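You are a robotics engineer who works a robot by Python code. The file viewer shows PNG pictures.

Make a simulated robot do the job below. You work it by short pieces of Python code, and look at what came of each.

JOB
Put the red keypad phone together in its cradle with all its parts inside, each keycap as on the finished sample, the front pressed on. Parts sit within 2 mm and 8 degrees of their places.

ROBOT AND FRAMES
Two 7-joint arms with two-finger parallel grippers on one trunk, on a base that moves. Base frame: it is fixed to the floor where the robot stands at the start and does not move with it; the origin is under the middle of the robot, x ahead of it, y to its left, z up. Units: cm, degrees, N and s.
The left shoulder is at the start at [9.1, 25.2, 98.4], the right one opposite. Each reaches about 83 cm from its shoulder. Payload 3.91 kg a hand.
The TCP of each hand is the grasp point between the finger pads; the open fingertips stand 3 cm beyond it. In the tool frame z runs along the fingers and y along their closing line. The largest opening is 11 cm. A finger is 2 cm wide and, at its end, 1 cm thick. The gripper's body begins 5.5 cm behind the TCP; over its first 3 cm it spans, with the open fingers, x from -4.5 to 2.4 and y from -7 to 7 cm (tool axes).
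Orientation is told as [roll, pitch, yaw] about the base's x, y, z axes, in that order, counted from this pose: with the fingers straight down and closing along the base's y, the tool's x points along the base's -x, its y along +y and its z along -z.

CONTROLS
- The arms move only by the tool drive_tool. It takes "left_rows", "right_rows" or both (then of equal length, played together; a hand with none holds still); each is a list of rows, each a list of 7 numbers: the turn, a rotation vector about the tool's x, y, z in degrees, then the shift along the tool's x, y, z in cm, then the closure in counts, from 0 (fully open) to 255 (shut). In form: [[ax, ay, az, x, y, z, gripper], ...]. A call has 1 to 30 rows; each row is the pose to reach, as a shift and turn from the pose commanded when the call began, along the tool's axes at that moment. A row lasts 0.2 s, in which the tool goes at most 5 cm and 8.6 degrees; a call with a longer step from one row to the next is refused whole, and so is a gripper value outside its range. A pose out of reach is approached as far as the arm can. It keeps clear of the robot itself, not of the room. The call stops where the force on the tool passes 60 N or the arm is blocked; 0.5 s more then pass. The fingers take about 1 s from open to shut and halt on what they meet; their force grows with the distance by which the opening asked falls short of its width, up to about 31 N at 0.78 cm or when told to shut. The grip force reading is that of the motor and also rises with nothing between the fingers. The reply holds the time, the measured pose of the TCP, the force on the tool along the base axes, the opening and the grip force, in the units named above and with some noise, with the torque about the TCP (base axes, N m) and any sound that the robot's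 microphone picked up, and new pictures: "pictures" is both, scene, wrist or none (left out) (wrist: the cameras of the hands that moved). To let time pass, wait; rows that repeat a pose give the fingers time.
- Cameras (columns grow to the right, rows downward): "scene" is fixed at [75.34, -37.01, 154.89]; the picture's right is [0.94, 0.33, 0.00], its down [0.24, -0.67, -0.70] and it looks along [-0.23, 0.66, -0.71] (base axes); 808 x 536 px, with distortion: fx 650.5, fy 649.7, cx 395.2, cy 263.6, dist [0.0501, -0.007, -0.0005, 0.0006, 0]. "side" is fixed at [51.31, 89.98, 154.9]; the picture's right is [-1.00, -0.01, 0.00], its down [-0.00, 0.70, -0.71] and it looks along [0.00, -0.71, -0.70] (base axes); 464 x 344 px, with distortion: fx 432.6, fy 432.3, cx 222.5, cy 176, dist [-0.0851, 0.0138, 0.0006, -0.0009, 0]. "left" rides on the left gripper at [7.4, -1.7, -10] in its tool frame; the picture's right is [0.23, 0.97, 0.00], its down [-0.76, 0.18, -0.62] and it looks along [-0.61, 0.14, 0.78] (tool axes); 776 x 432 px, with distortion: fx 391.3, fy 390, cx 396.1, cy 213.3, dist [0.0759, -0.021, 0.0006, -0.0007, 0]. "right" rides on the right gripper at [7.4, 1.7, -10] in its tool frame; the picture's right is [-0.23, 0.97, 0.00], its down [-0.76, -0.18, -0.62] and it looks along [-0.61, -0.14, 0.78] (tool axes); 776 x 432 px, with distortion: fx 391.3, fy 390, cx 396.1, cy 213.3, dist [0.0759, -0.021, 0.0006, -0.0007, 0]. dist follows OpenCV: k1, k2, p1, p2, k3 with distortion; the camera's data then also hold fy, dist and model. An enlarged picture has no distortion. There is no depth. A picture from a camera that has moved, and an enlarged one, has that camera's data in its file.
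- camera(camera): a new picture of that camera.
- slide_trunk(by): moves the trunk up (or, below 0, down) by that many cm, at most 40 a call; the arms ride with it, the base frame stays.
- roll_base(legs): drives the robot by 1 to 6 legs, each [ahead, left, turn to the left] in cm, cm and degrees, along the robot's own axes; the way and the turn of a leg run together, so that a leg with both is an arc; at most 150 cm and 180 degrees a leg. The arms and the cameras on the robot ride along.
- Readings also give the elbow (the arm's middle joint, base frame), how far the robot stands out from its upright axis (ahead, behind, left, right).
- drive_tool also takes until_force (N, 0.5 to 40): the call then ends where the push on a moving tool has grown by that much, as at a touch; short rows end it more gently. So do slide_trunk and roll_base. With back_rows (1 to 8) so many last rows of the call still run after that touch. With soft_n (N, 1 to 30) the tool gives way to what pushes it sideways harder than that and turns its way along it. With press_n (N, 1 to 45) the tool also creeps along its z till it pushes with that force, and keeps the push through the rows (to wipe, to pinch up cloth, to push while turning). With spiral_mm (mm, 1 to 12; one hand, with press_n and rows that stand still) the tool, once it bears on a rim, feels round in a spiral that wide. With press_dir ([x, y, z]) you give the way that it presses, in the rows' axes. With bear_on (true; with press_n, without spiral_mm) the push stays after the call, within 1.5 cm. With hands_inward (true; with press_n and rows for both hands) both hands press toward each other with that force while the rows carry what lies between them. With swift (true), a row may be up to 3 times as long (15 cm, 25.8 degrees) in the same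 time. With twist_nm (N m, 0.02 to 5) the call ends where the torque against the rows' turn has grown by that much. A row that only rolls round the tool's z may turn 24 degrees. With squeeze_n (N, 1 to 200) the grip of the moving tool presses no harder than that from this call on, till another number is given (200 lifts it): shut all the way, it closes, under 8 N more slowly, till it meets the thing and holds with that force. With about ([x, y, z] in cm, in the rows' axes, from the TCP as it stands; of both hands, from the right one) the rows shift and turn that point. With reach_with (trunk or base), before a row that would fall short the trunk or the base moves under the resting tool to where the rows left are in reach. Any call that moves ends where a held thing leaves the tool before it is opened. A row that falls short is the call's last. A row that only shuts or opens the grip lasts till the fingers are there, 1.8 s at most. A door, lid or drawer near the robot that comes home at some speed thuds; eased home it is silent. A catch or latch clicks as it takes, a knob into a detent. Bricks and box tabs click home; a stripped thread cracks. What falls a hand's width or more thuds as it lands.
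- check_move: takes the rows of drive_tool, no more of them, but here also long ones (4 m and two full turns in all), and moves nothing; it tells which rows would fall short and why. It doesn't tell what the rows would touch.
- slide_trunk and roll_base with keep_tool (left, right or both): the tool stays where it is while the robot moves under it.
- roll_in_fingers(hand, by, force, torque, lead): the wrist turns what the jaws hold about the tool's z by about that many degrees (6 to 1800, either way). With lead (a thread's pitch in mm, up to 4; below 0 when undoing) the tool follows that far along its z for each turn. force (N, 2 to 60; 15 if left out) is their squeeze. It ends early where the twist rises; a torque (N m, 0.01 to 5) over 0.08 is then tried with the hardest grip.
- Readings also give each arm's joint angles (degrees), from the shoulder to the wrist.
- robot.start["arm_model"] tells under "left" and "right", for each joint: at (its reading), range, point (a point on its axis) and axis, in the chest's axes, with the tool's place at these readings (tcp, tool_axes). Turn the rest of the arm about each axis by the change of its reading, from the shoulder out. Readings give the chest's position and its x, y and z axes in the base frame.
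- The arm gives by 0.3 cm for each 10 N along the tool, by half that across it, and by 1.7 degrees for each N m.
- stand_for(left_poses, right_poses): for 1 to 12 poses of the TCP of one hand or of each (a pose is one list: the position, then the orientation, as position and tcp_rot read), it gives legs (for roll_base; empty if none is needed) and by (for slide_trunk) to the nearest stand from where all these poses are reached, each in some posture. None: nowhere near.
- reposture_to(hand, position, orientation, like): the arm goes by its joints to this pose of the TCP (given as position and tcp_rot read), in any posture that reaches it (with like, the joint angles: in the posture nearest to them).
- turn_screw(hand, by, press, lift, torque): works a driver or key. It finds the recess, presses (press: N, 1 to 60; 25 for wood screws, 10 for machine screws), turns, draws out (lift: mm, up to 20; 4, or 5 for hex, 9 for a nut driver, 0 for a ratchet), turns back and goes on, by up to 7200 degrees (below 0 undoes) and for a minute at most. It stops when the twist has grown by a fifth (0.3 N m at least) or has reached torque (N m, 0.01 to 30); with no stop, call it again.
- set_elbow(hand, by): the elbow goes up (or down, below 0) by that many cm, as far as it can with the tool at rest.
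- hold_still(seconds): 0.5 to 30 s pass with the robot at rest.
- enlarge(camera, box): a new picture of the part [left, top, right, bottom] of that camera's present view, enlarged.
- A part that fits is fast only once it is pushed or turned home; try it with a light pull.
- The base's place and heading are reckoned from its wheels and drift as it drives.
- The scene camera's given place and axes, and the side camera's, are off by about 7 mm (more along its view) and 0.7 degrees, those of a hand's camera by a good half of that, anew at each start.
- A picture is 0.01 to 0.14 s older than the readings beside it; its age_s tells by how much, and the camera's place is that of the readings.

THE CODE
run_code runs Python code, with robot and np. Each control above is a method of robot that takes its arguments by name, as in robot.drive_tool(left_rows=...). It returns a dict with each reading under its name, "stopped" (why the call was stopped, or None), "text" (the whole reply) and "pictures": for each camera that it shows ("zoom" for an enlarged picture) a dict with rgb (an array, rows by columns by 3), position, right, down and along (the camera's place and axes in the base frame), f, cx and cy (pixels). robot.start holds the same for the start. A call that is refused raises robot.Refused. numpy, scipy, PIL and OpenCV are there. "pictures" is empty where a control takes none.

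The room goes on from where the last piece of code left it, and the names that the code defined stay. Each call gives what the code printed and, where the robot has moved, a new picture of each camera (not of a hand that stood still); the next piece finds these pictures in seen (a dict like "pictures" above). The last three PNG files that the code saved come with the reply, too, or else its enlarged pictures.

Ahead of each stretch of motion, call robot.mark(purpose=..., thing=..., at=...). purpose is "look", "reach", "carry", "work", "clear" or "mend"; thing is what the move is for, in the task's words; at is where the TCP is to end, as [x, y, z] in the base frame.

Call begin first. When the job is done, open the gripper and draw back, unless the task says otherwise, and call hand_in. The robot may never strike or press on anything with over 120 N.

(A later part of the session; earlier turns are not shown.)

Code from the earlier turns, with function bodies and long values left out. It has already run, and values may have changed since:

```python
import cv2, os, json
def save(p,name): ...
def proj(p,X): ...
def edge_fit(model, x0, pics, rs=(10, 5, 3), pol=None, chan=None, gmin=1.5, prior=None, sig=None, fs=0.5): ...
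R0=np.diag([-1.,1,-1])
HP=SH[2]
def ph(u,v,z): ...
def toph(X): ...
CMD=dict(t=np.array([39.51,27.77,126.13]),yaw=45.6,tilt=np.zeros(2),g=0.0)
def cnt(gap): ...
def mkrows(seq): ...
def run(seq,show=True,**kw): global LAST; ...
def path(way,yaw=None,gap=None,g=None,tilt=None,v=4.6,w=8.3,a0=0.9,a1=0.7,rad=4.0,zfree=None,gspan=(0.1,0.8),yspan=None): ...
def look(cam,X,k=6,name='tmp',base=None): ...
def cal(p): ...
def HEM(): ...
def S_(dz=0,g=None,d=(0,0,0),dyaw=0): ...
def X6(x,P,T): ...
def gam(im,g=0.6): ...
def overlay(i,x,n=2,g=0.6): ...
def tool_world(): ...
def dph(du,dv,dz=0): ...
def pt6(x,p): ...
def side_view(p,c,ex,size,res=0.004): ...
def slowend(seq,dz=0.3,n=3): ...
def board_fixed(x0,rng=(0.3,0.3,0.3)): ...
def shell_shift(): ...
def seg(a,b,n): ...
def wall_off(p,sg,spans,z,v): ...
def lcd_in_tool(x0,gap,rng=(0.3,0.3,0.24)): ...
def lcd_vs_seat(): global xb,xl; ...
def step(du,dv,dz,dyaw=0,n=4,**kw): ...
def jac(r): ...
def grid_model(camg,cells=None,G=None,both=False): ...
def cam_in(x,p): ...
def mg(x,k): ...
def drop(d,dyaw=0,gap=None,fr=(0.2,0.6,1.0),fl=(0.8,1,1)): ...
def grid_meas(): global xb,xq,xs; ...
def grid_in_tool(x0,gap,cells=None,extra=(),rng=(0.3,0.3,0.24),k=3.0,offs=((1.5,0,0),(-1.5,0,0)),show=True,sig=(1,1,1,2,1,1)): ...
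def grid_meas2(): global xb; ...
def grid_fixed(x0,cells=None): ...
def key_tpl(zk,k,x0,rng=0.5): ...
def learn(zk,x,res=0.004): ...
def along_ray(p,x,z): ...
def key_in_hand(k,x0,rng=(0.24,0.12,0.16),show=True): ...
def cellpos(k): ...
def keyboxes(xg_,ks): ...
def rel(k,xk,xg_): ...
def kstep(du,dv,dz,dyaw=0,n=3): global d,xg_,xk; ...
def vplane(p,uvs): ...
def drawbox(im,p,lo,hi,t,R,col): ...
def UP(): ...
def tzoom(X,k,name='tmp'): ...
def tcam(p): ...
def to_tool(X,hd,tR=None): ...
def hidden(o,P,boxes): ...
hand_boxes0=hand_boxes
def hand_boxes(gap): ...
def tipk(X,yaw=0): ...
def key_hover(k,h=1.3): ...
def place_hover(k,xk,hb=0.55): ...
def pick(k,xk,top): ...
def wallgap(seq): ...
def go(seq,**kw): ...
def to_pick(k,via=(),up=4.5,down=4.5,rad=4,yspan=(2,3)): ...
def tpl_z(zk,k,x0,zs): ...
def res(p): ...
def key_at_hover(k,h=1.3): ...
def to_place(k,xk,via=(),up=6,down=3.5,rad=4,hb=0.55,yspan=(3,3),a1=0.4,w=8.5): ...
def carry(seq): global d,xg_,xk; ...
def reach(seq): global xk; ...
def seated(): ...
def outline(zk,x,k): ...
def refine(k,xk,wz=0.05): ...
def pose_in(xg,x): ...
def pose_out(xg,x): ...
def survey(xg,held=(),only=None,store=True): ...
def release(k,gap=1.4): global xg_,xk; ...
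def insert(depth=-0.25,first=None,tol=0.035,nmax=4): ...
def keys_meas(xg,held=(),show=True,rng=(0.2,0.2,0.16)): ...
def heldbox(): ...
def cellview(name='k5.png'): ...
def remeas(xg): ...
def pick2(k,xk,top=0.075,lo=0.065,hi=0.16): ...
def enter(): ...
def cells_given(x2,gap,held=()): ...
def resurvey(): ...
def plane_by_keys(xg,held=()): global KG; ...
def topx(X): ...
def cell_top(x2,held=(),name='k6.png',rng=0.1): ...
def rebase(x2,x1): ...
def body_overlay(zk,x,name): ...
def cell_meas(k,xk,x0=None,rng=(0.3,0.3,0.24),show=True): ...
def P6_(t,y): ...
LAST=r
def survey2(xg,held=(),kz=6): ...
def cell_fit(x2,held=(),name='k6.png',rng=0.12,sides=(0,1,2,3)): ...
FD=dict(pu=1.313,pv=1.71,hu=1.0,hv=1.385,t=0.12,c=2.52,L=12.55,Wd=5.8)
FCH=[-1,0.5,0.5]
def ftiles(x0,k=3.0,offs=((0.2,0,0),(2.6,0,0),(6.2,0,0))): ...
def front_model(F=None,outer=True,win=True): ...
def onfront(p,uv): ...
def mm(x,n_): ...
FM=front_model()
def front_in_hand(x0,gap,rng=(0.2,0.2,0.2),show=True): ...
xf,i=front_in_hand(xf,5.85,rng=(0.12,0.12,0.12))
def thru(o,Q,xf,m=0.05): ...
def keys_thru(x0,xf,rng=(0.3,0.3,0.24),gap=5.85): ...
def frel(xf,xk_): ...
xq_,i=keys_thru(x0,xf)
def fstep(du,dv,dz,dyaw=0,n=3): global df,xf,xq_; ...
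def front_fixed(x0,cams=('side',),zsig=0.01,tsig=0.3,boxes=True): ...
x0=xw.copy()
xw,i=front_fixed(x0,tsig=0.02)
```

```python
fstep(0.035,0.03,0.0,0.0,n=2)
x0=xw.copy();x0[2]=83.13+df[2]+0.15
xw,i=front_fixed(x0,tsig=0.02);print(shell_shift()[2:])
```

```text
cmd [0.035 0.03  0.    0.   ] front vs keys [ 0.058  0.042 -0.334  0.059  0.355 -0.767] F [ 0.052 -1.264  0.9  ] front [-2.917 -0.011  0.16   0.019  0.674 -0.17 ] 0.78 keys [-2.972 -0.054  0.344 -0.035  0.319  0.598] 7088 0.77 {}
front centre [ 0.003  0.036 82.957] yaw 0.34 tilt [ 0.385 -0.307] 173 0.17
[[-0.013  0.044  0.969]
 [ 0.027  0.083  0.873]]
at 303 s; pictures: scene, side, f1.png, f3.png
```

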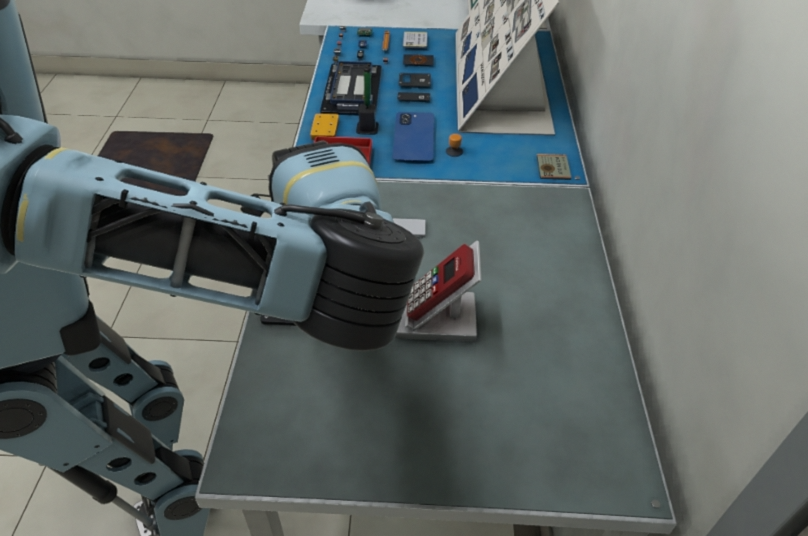

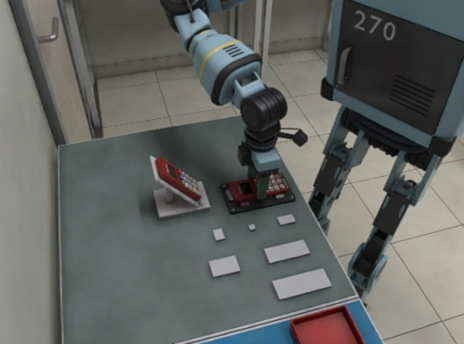

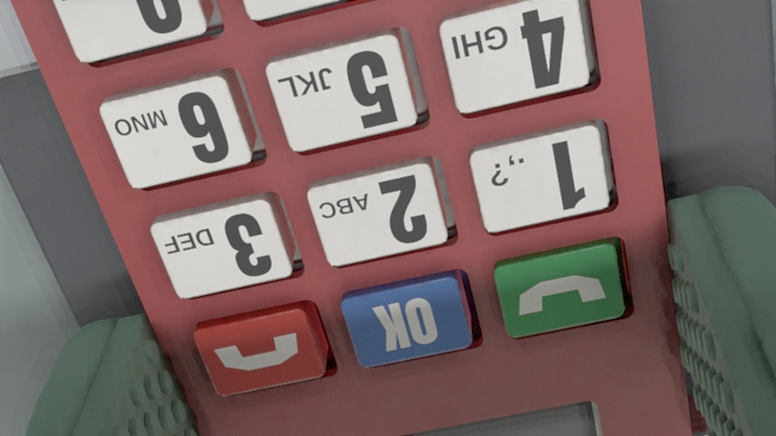

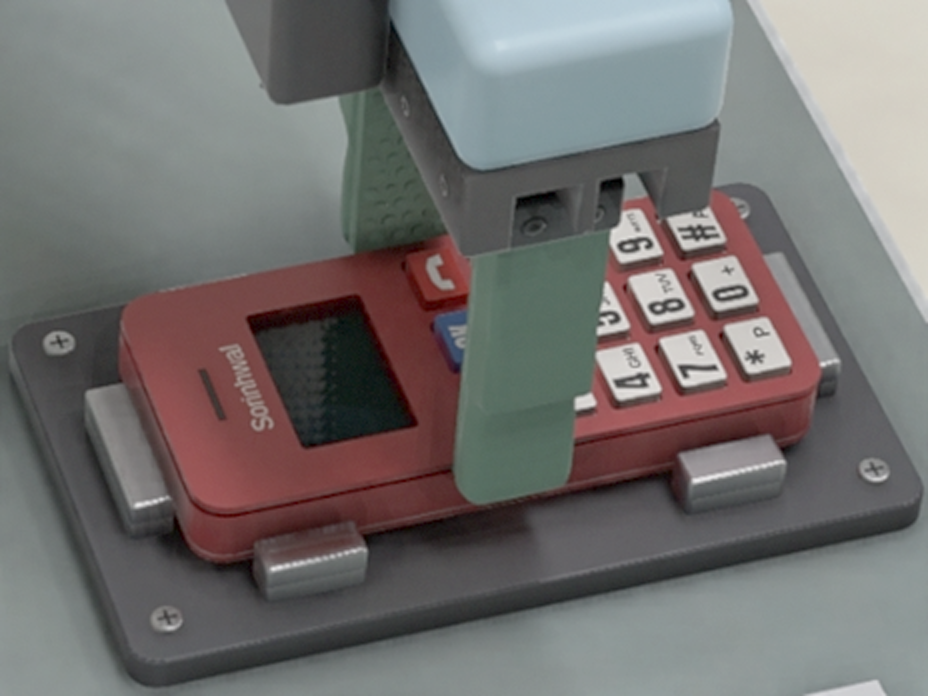

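```python
robot.mark(purpose='clear',thing='front of the phone',at=[float(a) for a in CMD['t']+[0,0,0.8]])
r=run([S_(0,cnt(6.4))]);print(r['text'])
xf,i1=front_in_hand(xf-[0,0,0.1,0,0,0],6.45,rng=(0.1,0.1,0.12))
xq_,i=keys_thru(np.r_[xq_[:4],0.1,0.1],xf,rng=(0.1,0.1,0.1),gap=6.45);df=frel(xf,xq_);print('front vs keys',df,xq_,i['inl'])
x0=xw.copy();x0[2]=83.13+df[2]+0.15;x0[4:]=0;xw,i=front_fixed(x0,tsig=0.02)
a=look('side',ph(0,0,82.8),k=6);save(cv2.resize(gam(a['rgb']),None,fx=2,fy=2,interpolation=cv2.INTER_CUBIC),'f3.png')
```

```text
t303.4 pos[43.39, 21.17, 85.83] rot[0.0, -0.1, 16.2] F[-0.3, -0.9, -0.5] gap6.41 gf0.0 q[80, 32, -106, 110, -115, 72, -66] trunk0.5  err [-0.038 -0.092  0.128] {'left_mean force': [-0.07, 0.12, -0.05], 'right_mean force': [-0.1, -0.48, -0.34], "right joints allow a turn about the tool's z of": [280.0, -110.0]}
time_s: 303.4
left_position: [8.93, 53.58, 139.01]
left_tcp_rot: [-0.1, -0.1, 45.8]
left_ft_force: [0.2, 0.4, 0.1]
left_mean force: [-0.07, 0.12, -0.05]
left_ft_torque: [0.0, 0.02, 0.02]
left_finger_gap: 11.0
left_grip_force: 0.0
left_joint angles: [3.1, 136.7, 30.0, 97.0, 139.8, -99.8, 27.0]
left_elbow: [-18.7, 42.18, 150.42]
right_position: [43.39, 21.17, 85.83]
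right_tcp_rot: [0.0, -0.1, 16.2]
right_ft_force: [-0.3, -0.9, -0.5]
right_mean force: [-0.1, -0.48, -0.34]
right_ft_torque: [0.0, 0.0, -0.04]
right_finger_gap: 6.41
right_grip_force: 0.0
right_joint angles: [79.5, 32.4, -105.6, 110.5, -115.1, 72.5, -66.3]
right_elbow: [59.91, -2.68, 115.26]
right joints allow a turn about the tool's z of: [280.0, -110.0]
trunk travel left (down, up): [-50.9, 0.5]
robot x, y, heading: [10.48, 5.49, 45.7]
stands out: [39.1, 28.0, 55.0, 47.5]
chest position: [9.99, 4.35, 125.85]
chest axes: [[0.6913, 0.7077, -0.1459], [-0.7153, 0.6988, 0.0], [0.102, 0.1044, 0.9893]]
front [-2.965 -0.074  0.161 -0.006 -0.007  0.026] grip pt [-0.048 -0.074  0.16 ] 832 0.83 0.2
front vs keys [ 0.027 -0.009 -0.332  0.038 -0.412 -0.738] [-2.99  -0.066  0.344 -0.039  0.405  0.764] 0.7770772033067115
front centre [ 0.001 -0.002 82.955] yaw 0.3 tilt [-0.143 -0.21 ] 174 0.13
at 303 s; pictures: scene, right, side, f3.png
```

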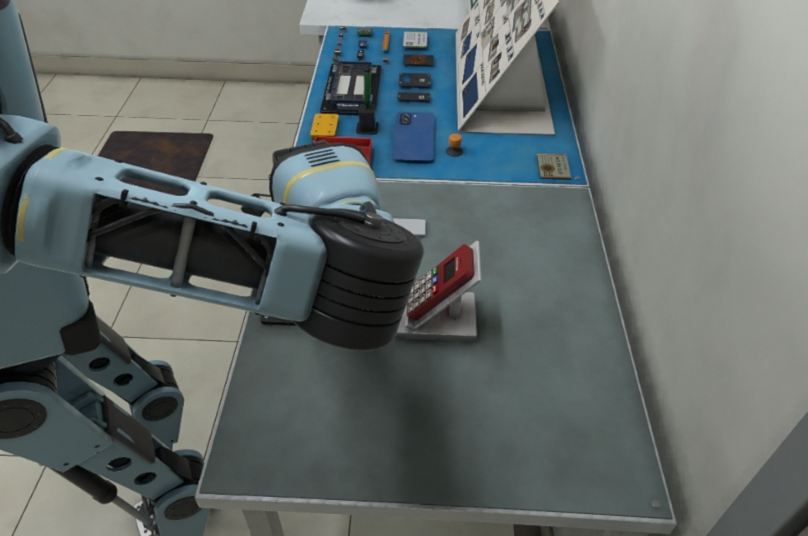

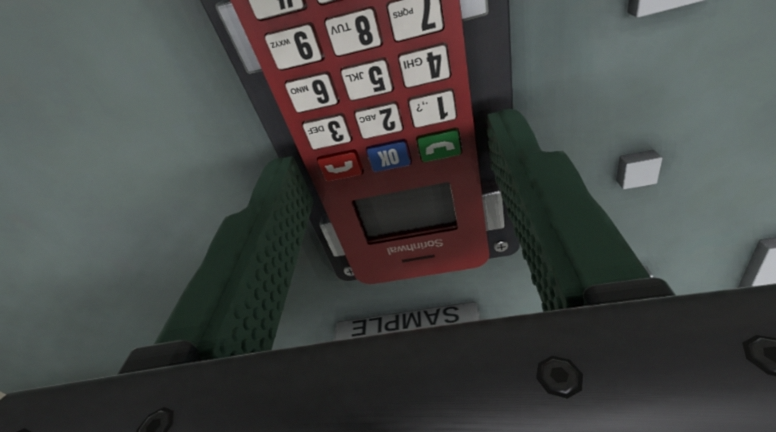

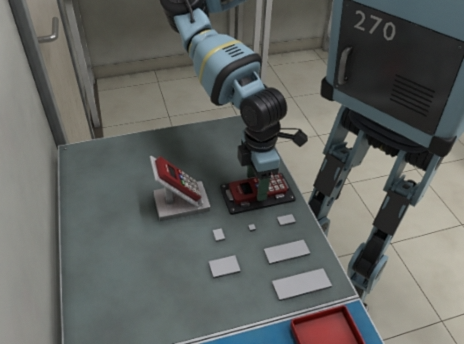

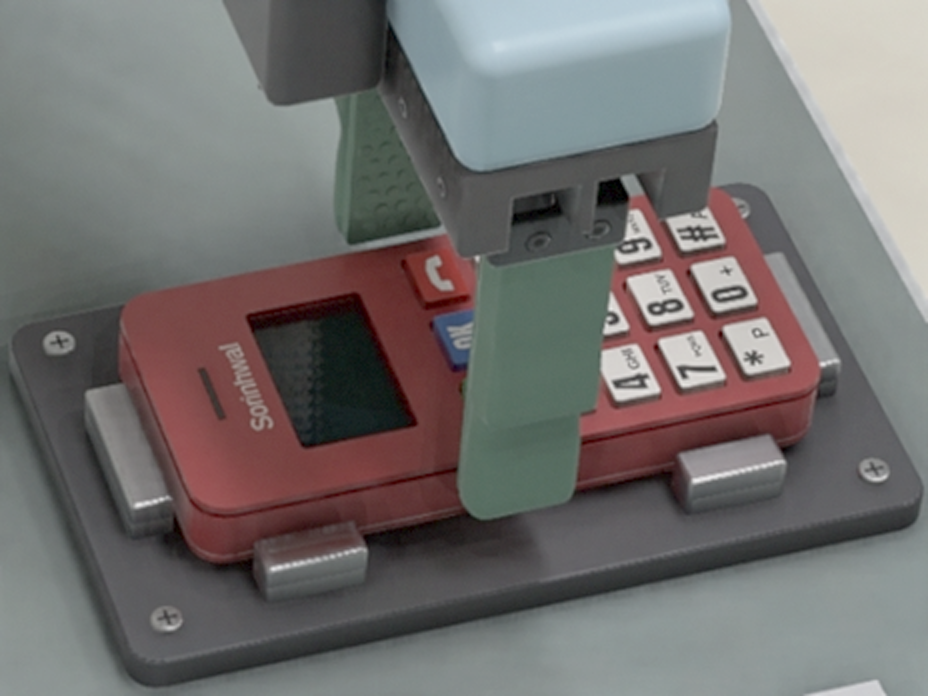

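```python
t0=CMD['t'].copy()
def W_(du,dv,dz,gap): return (t0+dph(du,dv,dz),CMD['yaw'],CMD['tilt'].copy(),cnt(gap))
seq=[W_(0,0,0.45,6.4),W_(0.3,-0.02,0.85,6.0),W_(0.9,-0.04,0.9,5.0),W_(1.35,-0.05,0.8,4.2),W_(1.4,-0.05,0.6,4.2),W_(1.4,-0.05,0.45,4.2)]
robot.mark(purpose='reach',thing='front of the phone',at=[float(a) for a in seq[-1][0]-[0,0,0.25]])
r=run(seq)
xf,i1=front_in_hand(xf-[1.4,-0.05,0.45,0,0,0],4.3,rng=(0.2,0.2,0.16))
a=look('side',ph(0,0,82.8),k=6);save(cv2.resize(gam(a['rgb']),None,fx=2,fy=2,interpolation=cv2.INTER_CUBIC),'f3.png')
z=tzoom([-0.5,0,0],2.6,'r_f');save(gam(z['rgb']),'f1.png')
```

```text
t305.1 pos[44.86, 21.54, 86.07] rot[0.1, 0.1, 16.4] F[0.0, -0.5, 0.3] gap4.16 gf0.0 q[80, 33, -105, 109, -114, 72, -69] trunk0.5  err [ 0.071 -0.056 -0.082] {"right joints allow a turn about the tool's z of": [280.0, -110.0]}
front [-4.387  0.041 -0.238 -0.095 -0.239 -0.074] grip pt [-1.47   0.036 -0.235] 659 0.7 0.43
at 305 s; pictures: scene, right, side, f3.png, f1.png
```

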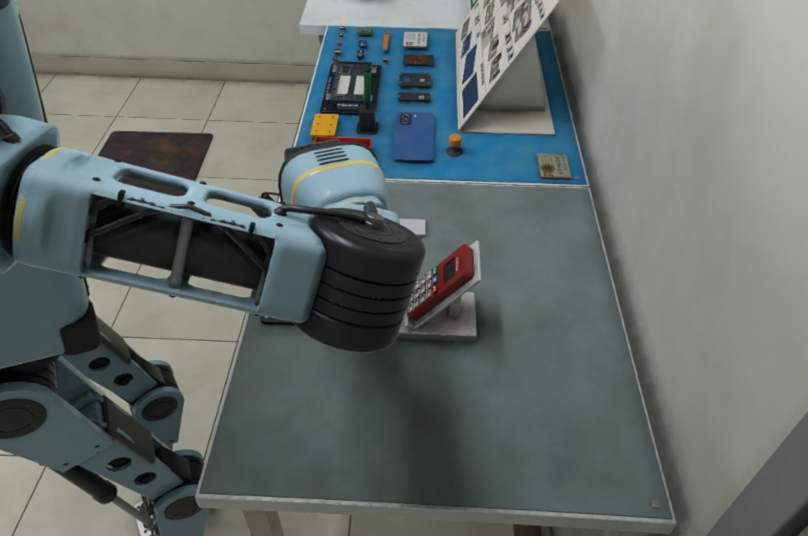

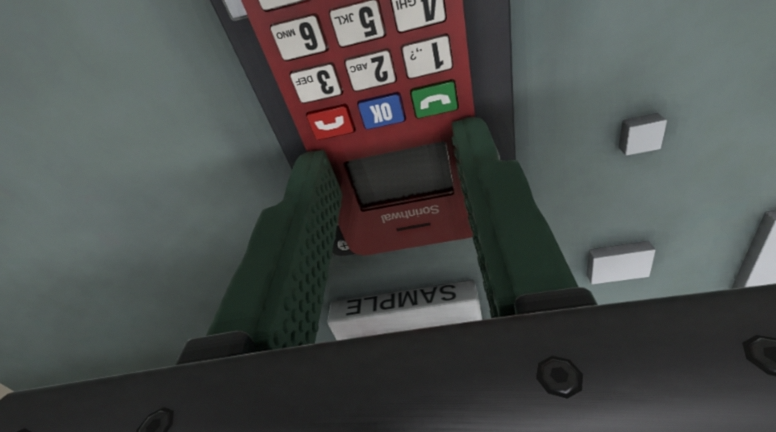

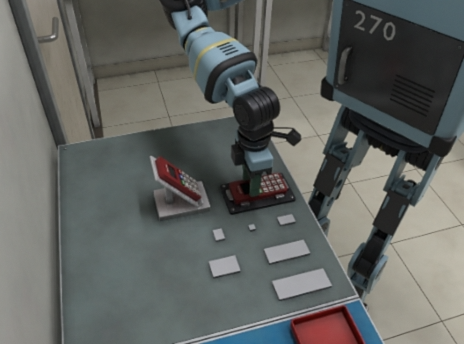

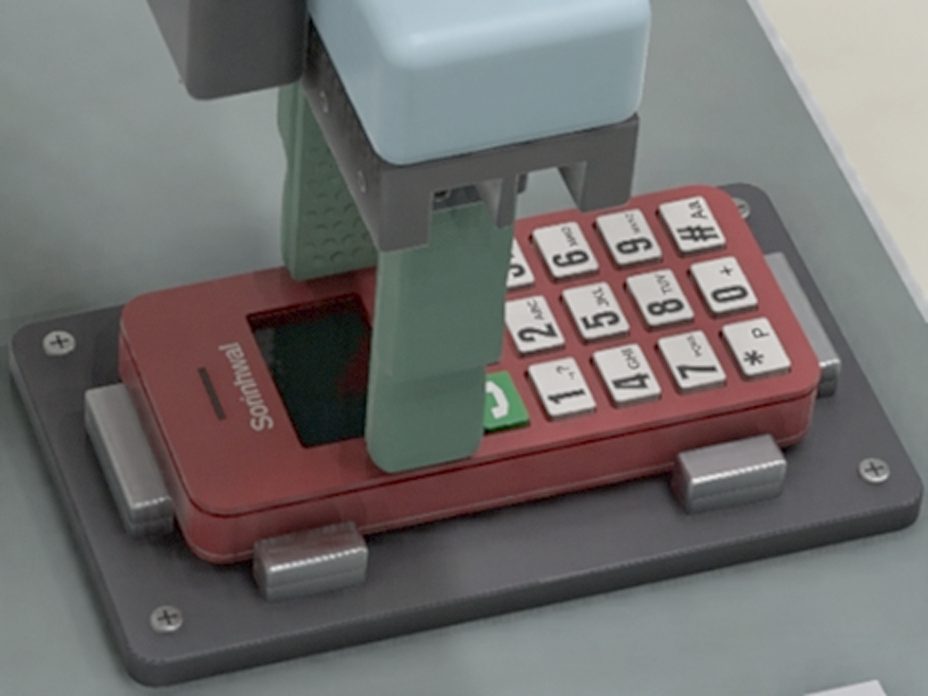

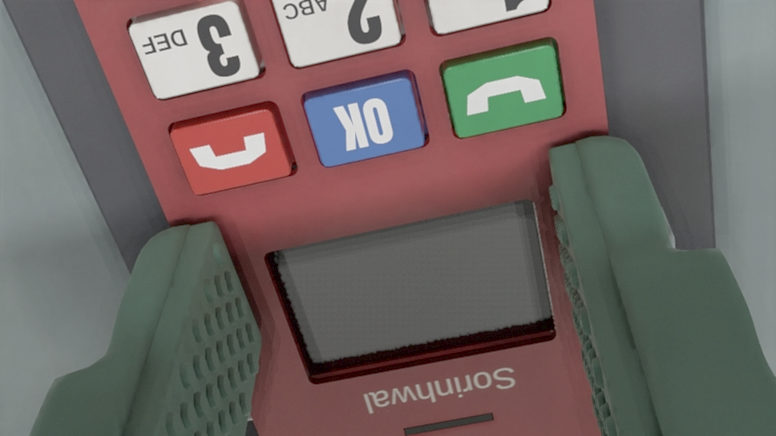

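```python
zc=CMD['t'].copy()
seq=[S_(-0.1*(n_+1)) for n_ in range(9)];seq+=[seq[-1]]*2
robot.mark(purpose='work',thing='front of the phone',at=[float(a) for a in zc-[0,0,0.31]])
r=run(seq,until_force=32);print(r['text'])
a=look('side',ph(0,0,82.8),k=6);save(cv2.resize(gam(a['rgb']),None,fx=2,fy=2,interpolation=cv2.INTER_CUBIC),'f3.png')
z=tzoom([-0.5,0,0],2.6,'r_f');save(gam(z['rgb']),'f1.png')
```

```text
t307.4 pos[44.84, 21.68, 85.96] rot[0.1, 0.1, 16.4] F[0.6, -1.4, 15.5] gap4.16 gf0.3 q[80, 33, -105, 108, -114, 72, -69] trunk0.5  err [0.051 0.084 0.708] {'left_mean force': [0.16, -0.05, -0.11], 'right_mean force': [-0.08, -1.04, 14.6], "right joints allow a turn about the tool's z of": [280.0, -110.0], 'heard': 'snap'}
time_s: 307.4
left_position: [8.9, 53.63, 138.93]
left_tcp_rot: [-0.1, -0.1, 45.8]
left_ft_force: [-0.6, -0.5, 0.3]
left_mean force: [0.16, -0.05, -0.11]
left_ft_torque: [0.02, 0.0, 0.0]
left_finger_gap: 11.0
left_grip_force: 0.1
left_joint angles: [3.0, 136.7, 30.0, 97.0, 139.8, -99.8, 26.9]
left_elbow: [-18.7, 42.18, 150.42]
right_position: [44.84, 21.68, 85.96]
right_tcp_rot: [0.1, 0.1, 16.4]
right_ft_force: [0.6, -1.4, 15.5]
right_mean force: [-0.08, -1.04, 14.6]
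right_ft_torque: [-0.11, 0.05, 0.01]
right_finger_gap: 4.16
right_grip_force: 0.3
right_joint angles: [79.8, 33.1, -105.1, 108.5, -113.9, 71.8, -69.3]
right_elbow: [60.28, -3.26, 115.5]
right joints allow a turn about the tool's z of: [280.0, -110.0]
trunk travel left (down, up): [-50.9, 0.5]
robot x, y, heading: [10.48, 5.49, 45.7]
stands out: [40.3, 28.0, 55.0, 47.8]
chest position: [9.94, 4.28, 125.83]
chest axes: [[0.6915, 0.7078, -0.1448], [-0.7153, 0.6988, -0.0002], [0.1011, 0.1037, 0.9895]]
heard: snap
at 307 s; pictures: scene, right, side, f3.png, f1.png
```

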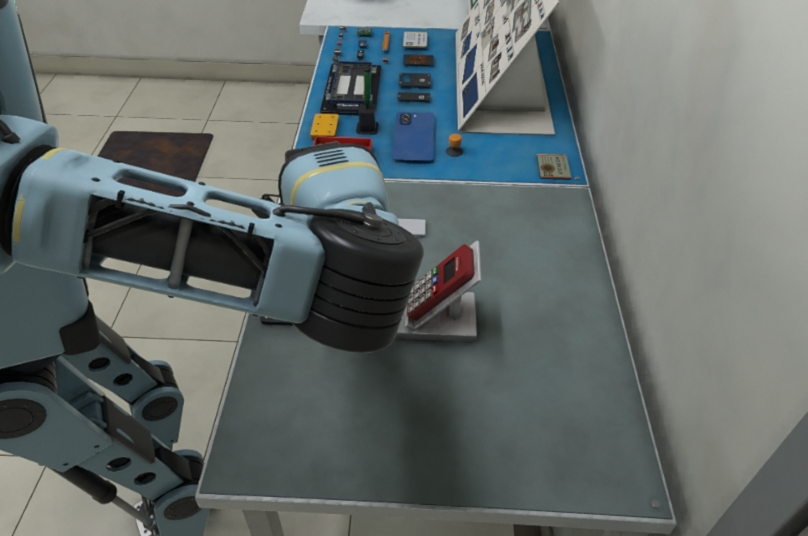

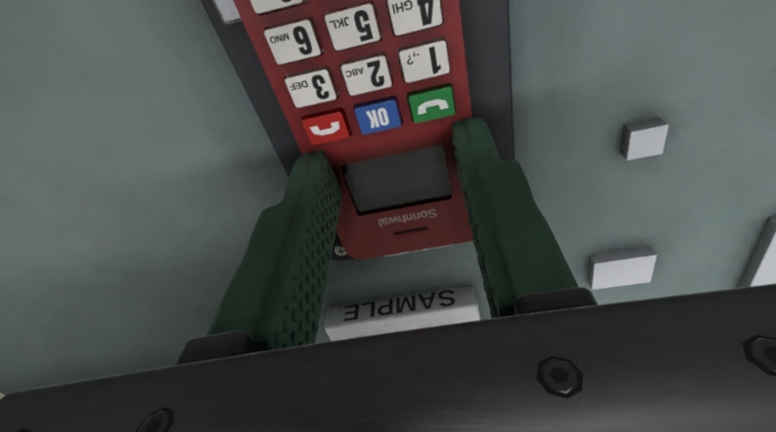

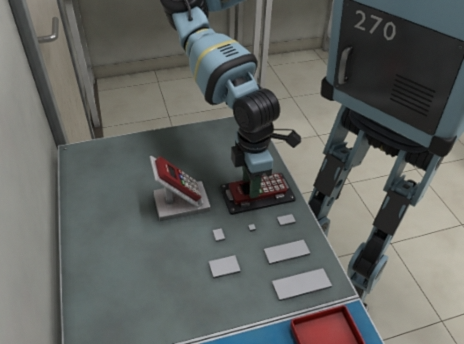

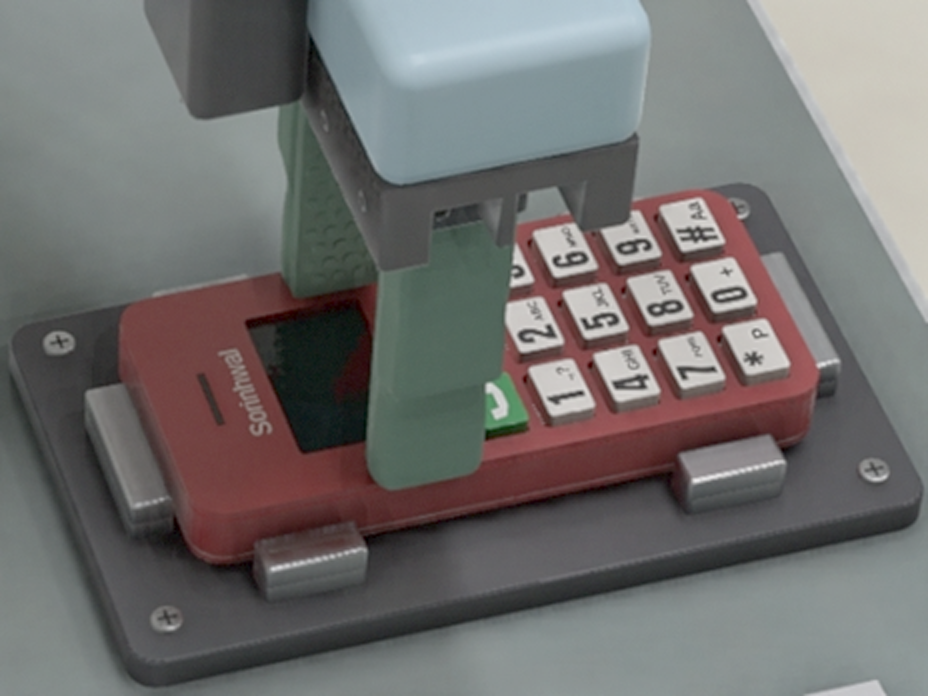

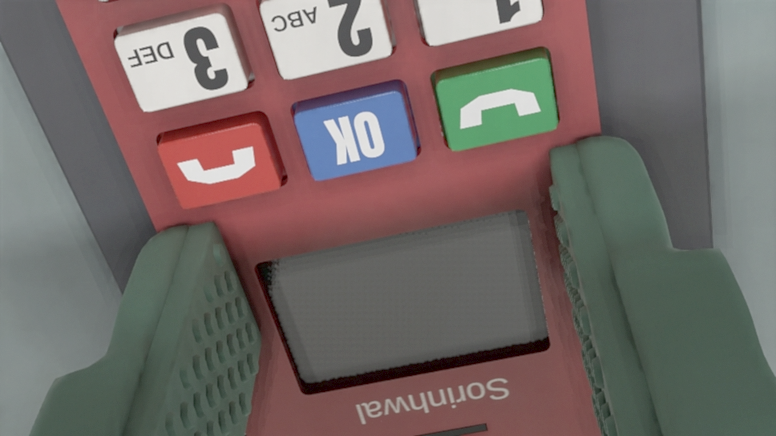

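```python
robot.mark(purpose='clear',thing='front of the phone',at=[float(a) for a in zc+[0,0,0.5]])
seq=[S_(0.35),S_(0.8),S_(1.2),S_(1.4)];r=run(seq)
a=look('side',ph(0,0,82.8),k=6);save(cv2.resize(gam(a['rgb']),None,fx=2.5,fy=2.5,interpolation=cv2.INTER_CUBIC),'f3.png')
x0=xw.copy();x0[2]=82.825;x0[4:]=0;xw2,i=front_fixed(x0,tsig=0.1)
xf,i1=front_in_hand(xf-[0,0,0.62,0,0,0],4.3,rng=(0.2,0.2,0.16))
xq_,i=keys_thru(np.r_[xf[:2],xf[2]+0.3,xf[3],0.1,0.1],xf,rng=(0.12,0.12,0.12),gap=4.3);df=frel(xf,xq_);print('front vs keys',df,i['inl'])
z=tzoom([-1.5,0,-0.8],2.2,'r_f');save(gam(z['rgb']),'f1.png')
```

```text
t308.5 pos[44.83, 21.77, 86.74] rot[0.1, 0.0, 16.2] F[0.2, 0.2, -1.0] gap4.16 gf0.1 q[81, 33, -105, 110, -113, 73, -69] trunk0.5  err [0.041 0.174 0.088] {"right joints allow a turn about the tool's z of": [280.0, -110.0]}
front centre [ 0.023 -0.03  82.821] yaw 0.06 tilt [0.07  0.083] 163 0.1
front [-4.403 -0.123 -0.887 -0.086 -0.232  0.051] grip pt [-1.486 -0.127 -0.89 ] 640 0.75 0.18
front vs keys [ 0.033 -0.008 -0.428 -0.203 -1.291 -0.659] 0.7609083536090835
at 309 s; pictures: scene, right, side, f3.png, f1.png
```

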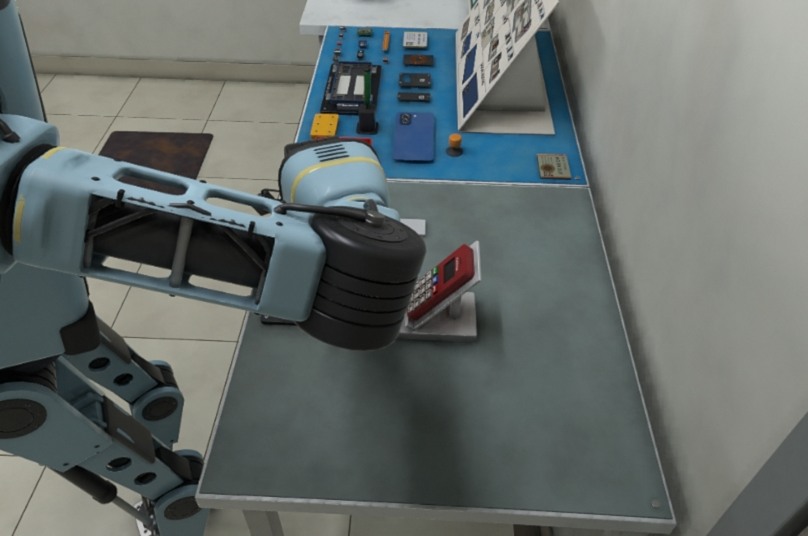

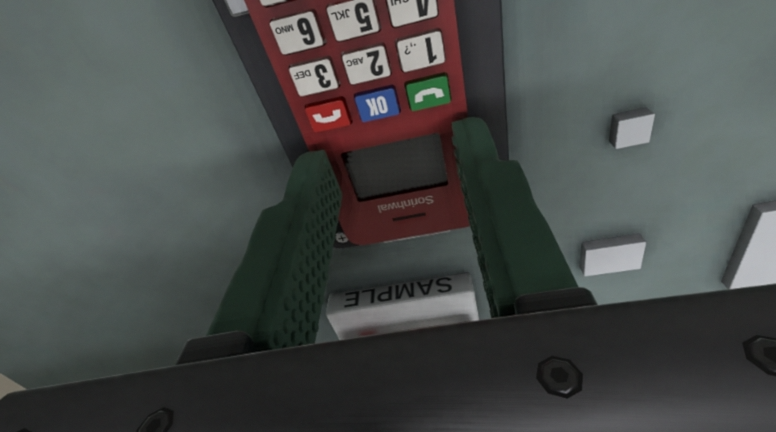

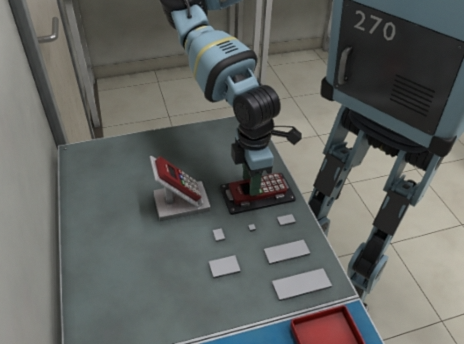

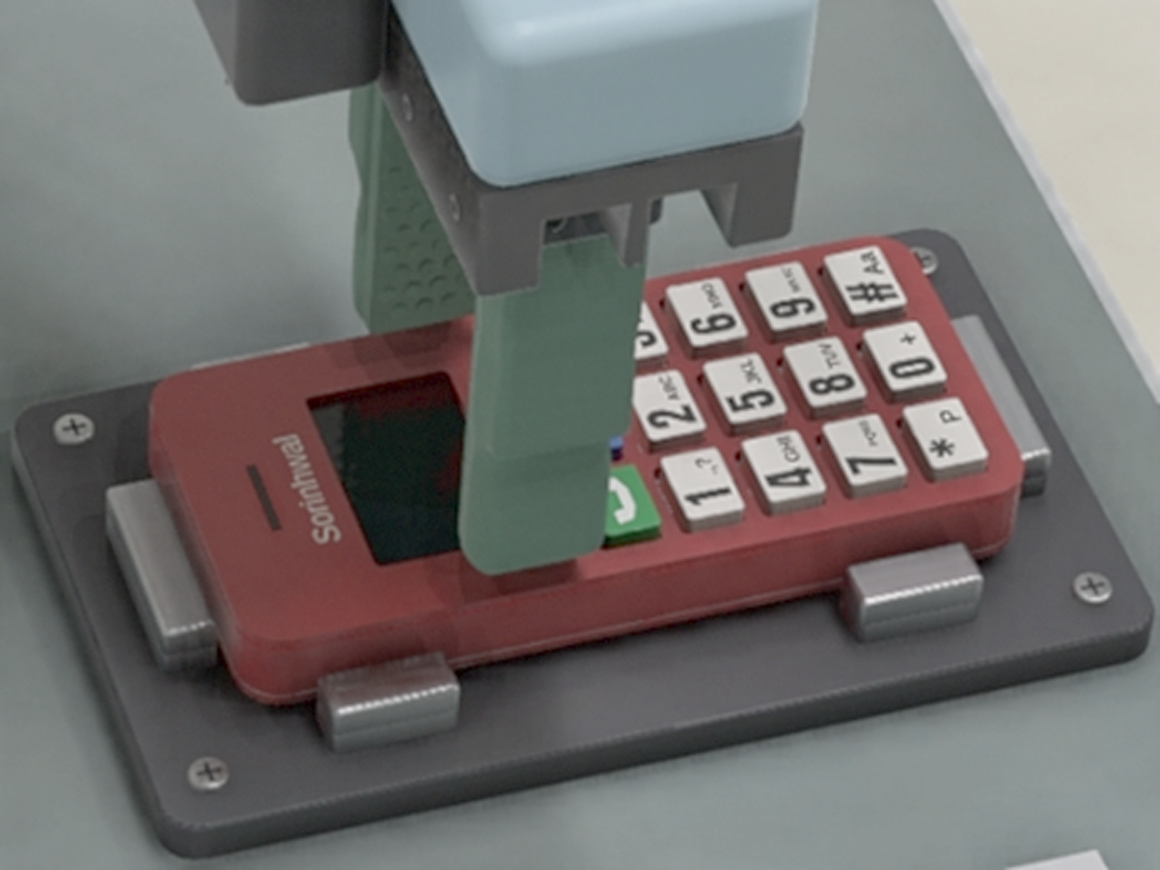

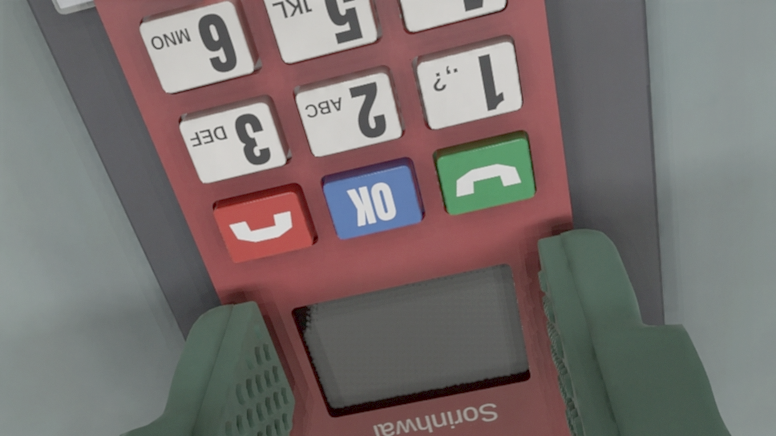

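```python
print(CMD)
print(ph(0,0,82.6), ph(0,14,100))
```

```text
{'t': array([44.789, 21.596, 86.652]), 'yaw': 16.15283242403182, 'tilt': array([ 0.02, -0.05]), 'g': 157.63636363636363}
[43.092 21.189 82.6  ] [ 39.212  34.641 100.   ]
at 309 s; pictures: none, as the robot has not moved
```

```python
for end in (ph(0,12,100), ph(0,8,100), ph(-2,10,102), ph(0,0,102)):
    seq=path([CMD['t']+[0,0,8], end],gap=11,gspan=(0.15,0.8))
    print(end,len(seq),wallgap(seq))
    print(robot.check_move(right_rows=mkrows(seq))['text'][:300])
```

```text
[ 39.766  32.719 100.   ] 10 39.85
every row is in reach
[ 40.875  28.876 100.   ] 9 39.85
every row is in reach
[ 38.399  30.243 102.   ] 10 39.85
every row is in reach
[ 43.092  21.189 102.   ] 9 39.85
every row is in reach
at 309 s; pictures: scene, side
```

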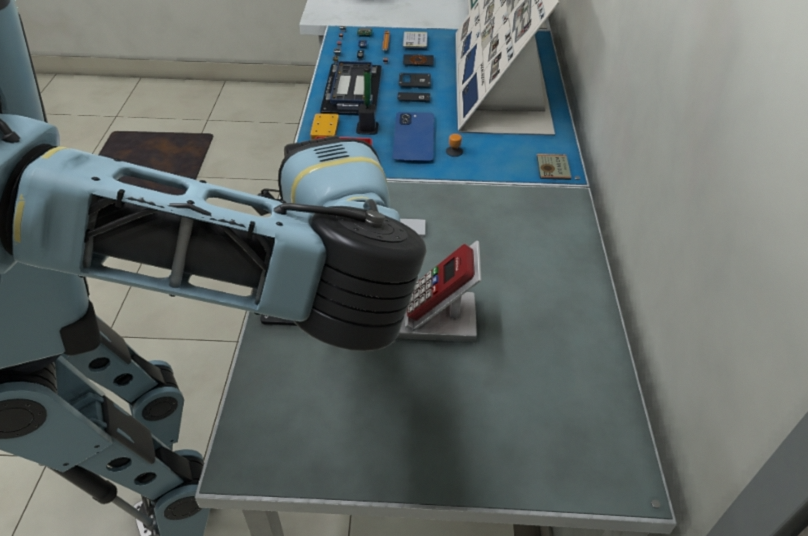

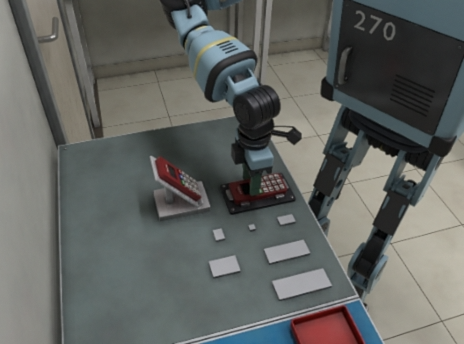

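```python
end=ph(-1,0,101)
robot.mark(purpose='clear',thing='red keypad phone',at=[round(float(a),1) for a in end])
seq=path([CMD['t']+[0,0,7], end],gap=11,gspan=(0.15,0.8))
r=go(seq)
print(r['text'][:900])
```

```text
t310.8 pos[42.19, 20.95, 101.0] rot[0.1, -0.1, 16.2] F[-0.3, -0.8, 0.2] gap10.79 gf0.0 q[94, 35, -96, 124, -98, 85, -61] trunk0.5  err [0.059 0.038 0.   ] {"right joints allow a turn about the tool's z of": [240.0, -110.0]}
time_s: 310.8
left_position: [8.98, 53.49, 138.95]
left_tcp_rot: [-0.1, -0.1, 45.8]
left_ft_force: [-0.2, 0.5, -0.5]
left_ft_torque: [-0.03, 0.01, 0.0]
left_finger_gap: 11.0
left_grip_force: 0.2
left_joint angles: [3.1, 136.7, 30.0, 97.0, 139.8, -99.9, 27.0]
left_elbow: [-18.63, 42.11, 150.6]
right_position: [42.19, 20.95, 101.0]
right_tcp_rot: [0.1, -0.1, 16.2]
right_ft_force: [-0.3, -0.8, 0.2]
right_ft_torque: [0.03, -0.02, 0.01]
right_finger_gap: 10.79
right_grip_force: 0.0
right_joint angles: [94.2, 35.3, -95.9, 123.9, -97.7, 84.9, -61.4]
right_elbow: [61.49, -3.2, 123.16]
right joints allow a turn about the tool's z of: [240.0, -110.0]
trunk travel left (down, up): [-50.9, 0.5]
robot x, y, heading: [10.48, 5.49, 45.7]
stands out: [38.3, 28.0, 55.0, 48.4]
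chest position: [9.93, 4.32, 125.9]
chest axes: [[0.6913, 0.7077, -0.1459], [-0.7153, 0.6988, 0.0], [0.102, 0.1043, 0.9893]]
at 311 s; pictures: scene, right, side
```

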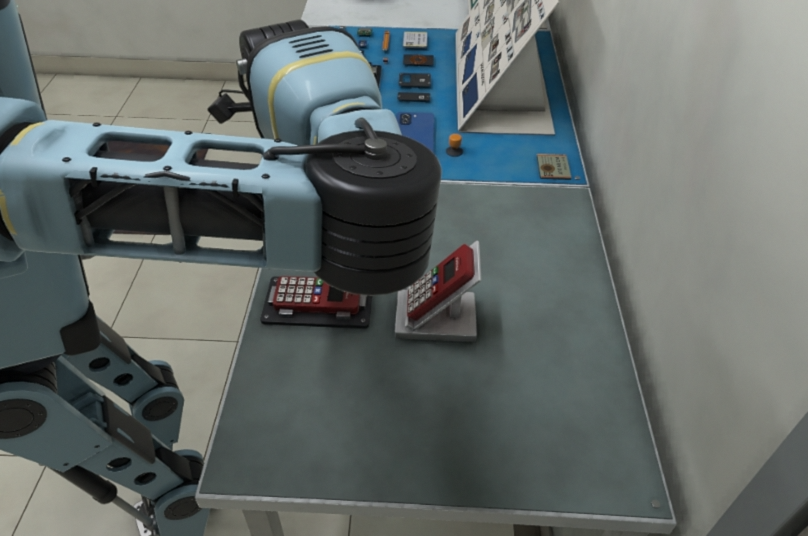

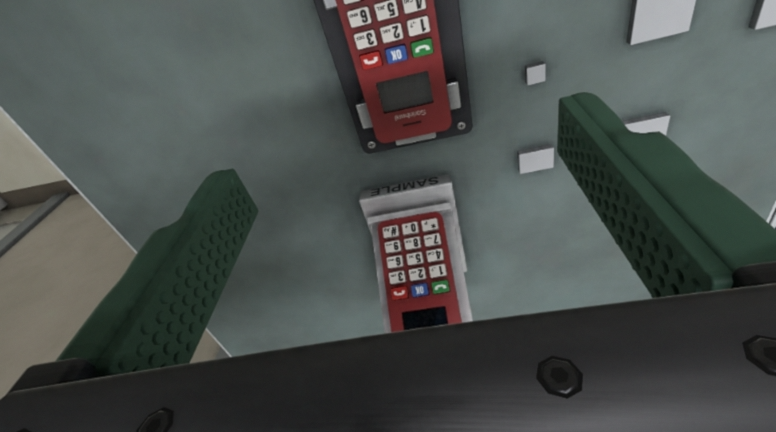

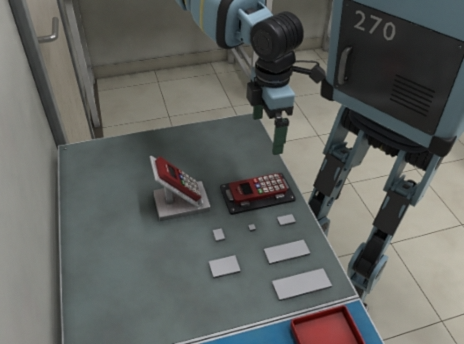

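```python
from PIL import Image
a=robot.enlarge(camera='scene',box=[250,245,385,335])['pictures']['zoom']['rgb']
b=robot.enlarge(camera='side',box=[212,155,302,222])['pictures']['zoom']['rgb']
c=robot.enlarge(camera='right',box=[290,0,520,340])['pictures']['zoom']['rgb']
Image.fromarray(np.asarray(a,np.uint8)).save('fin_scene.png')
Image.fromarray(np.asarray(b,np.uint8)).save('fin_side.png')
Image.fromarray(np.asarray(c,np.uint8)[::-1,::-1]).save('fin_right.png')
```

```text
at 311 s; pictures: fin_scene.png, fin_side.png, fin_right.png
```

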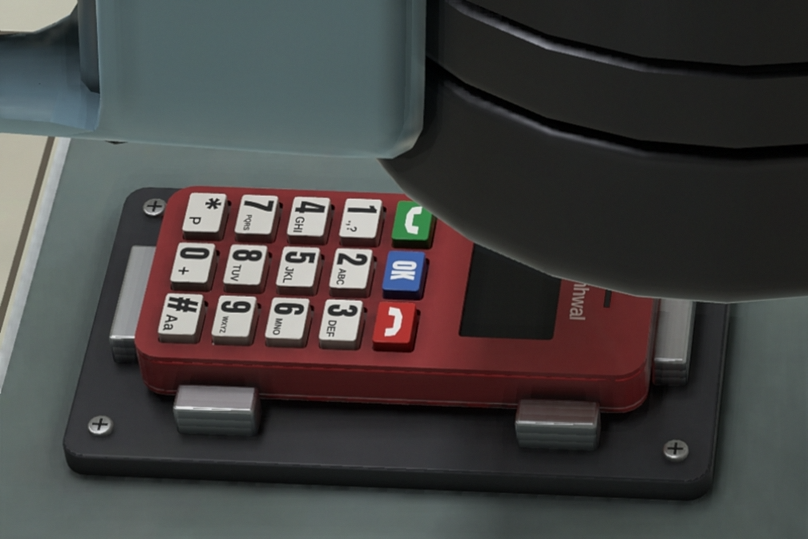

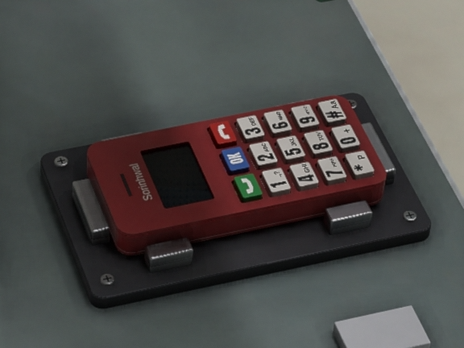

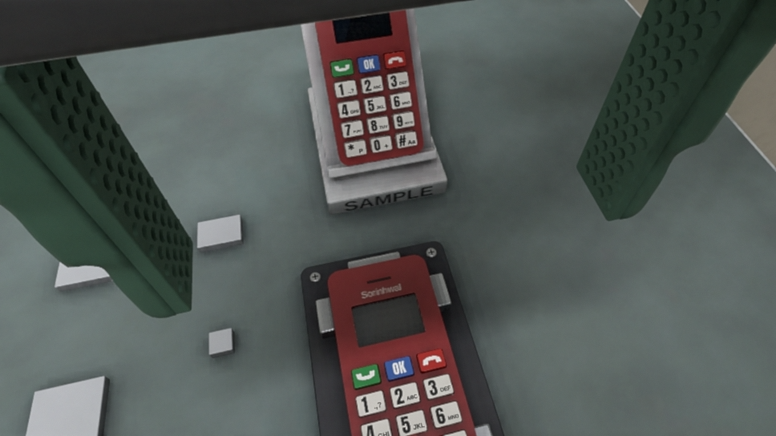

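Request:
hand_in()

```text
Handed in.
```

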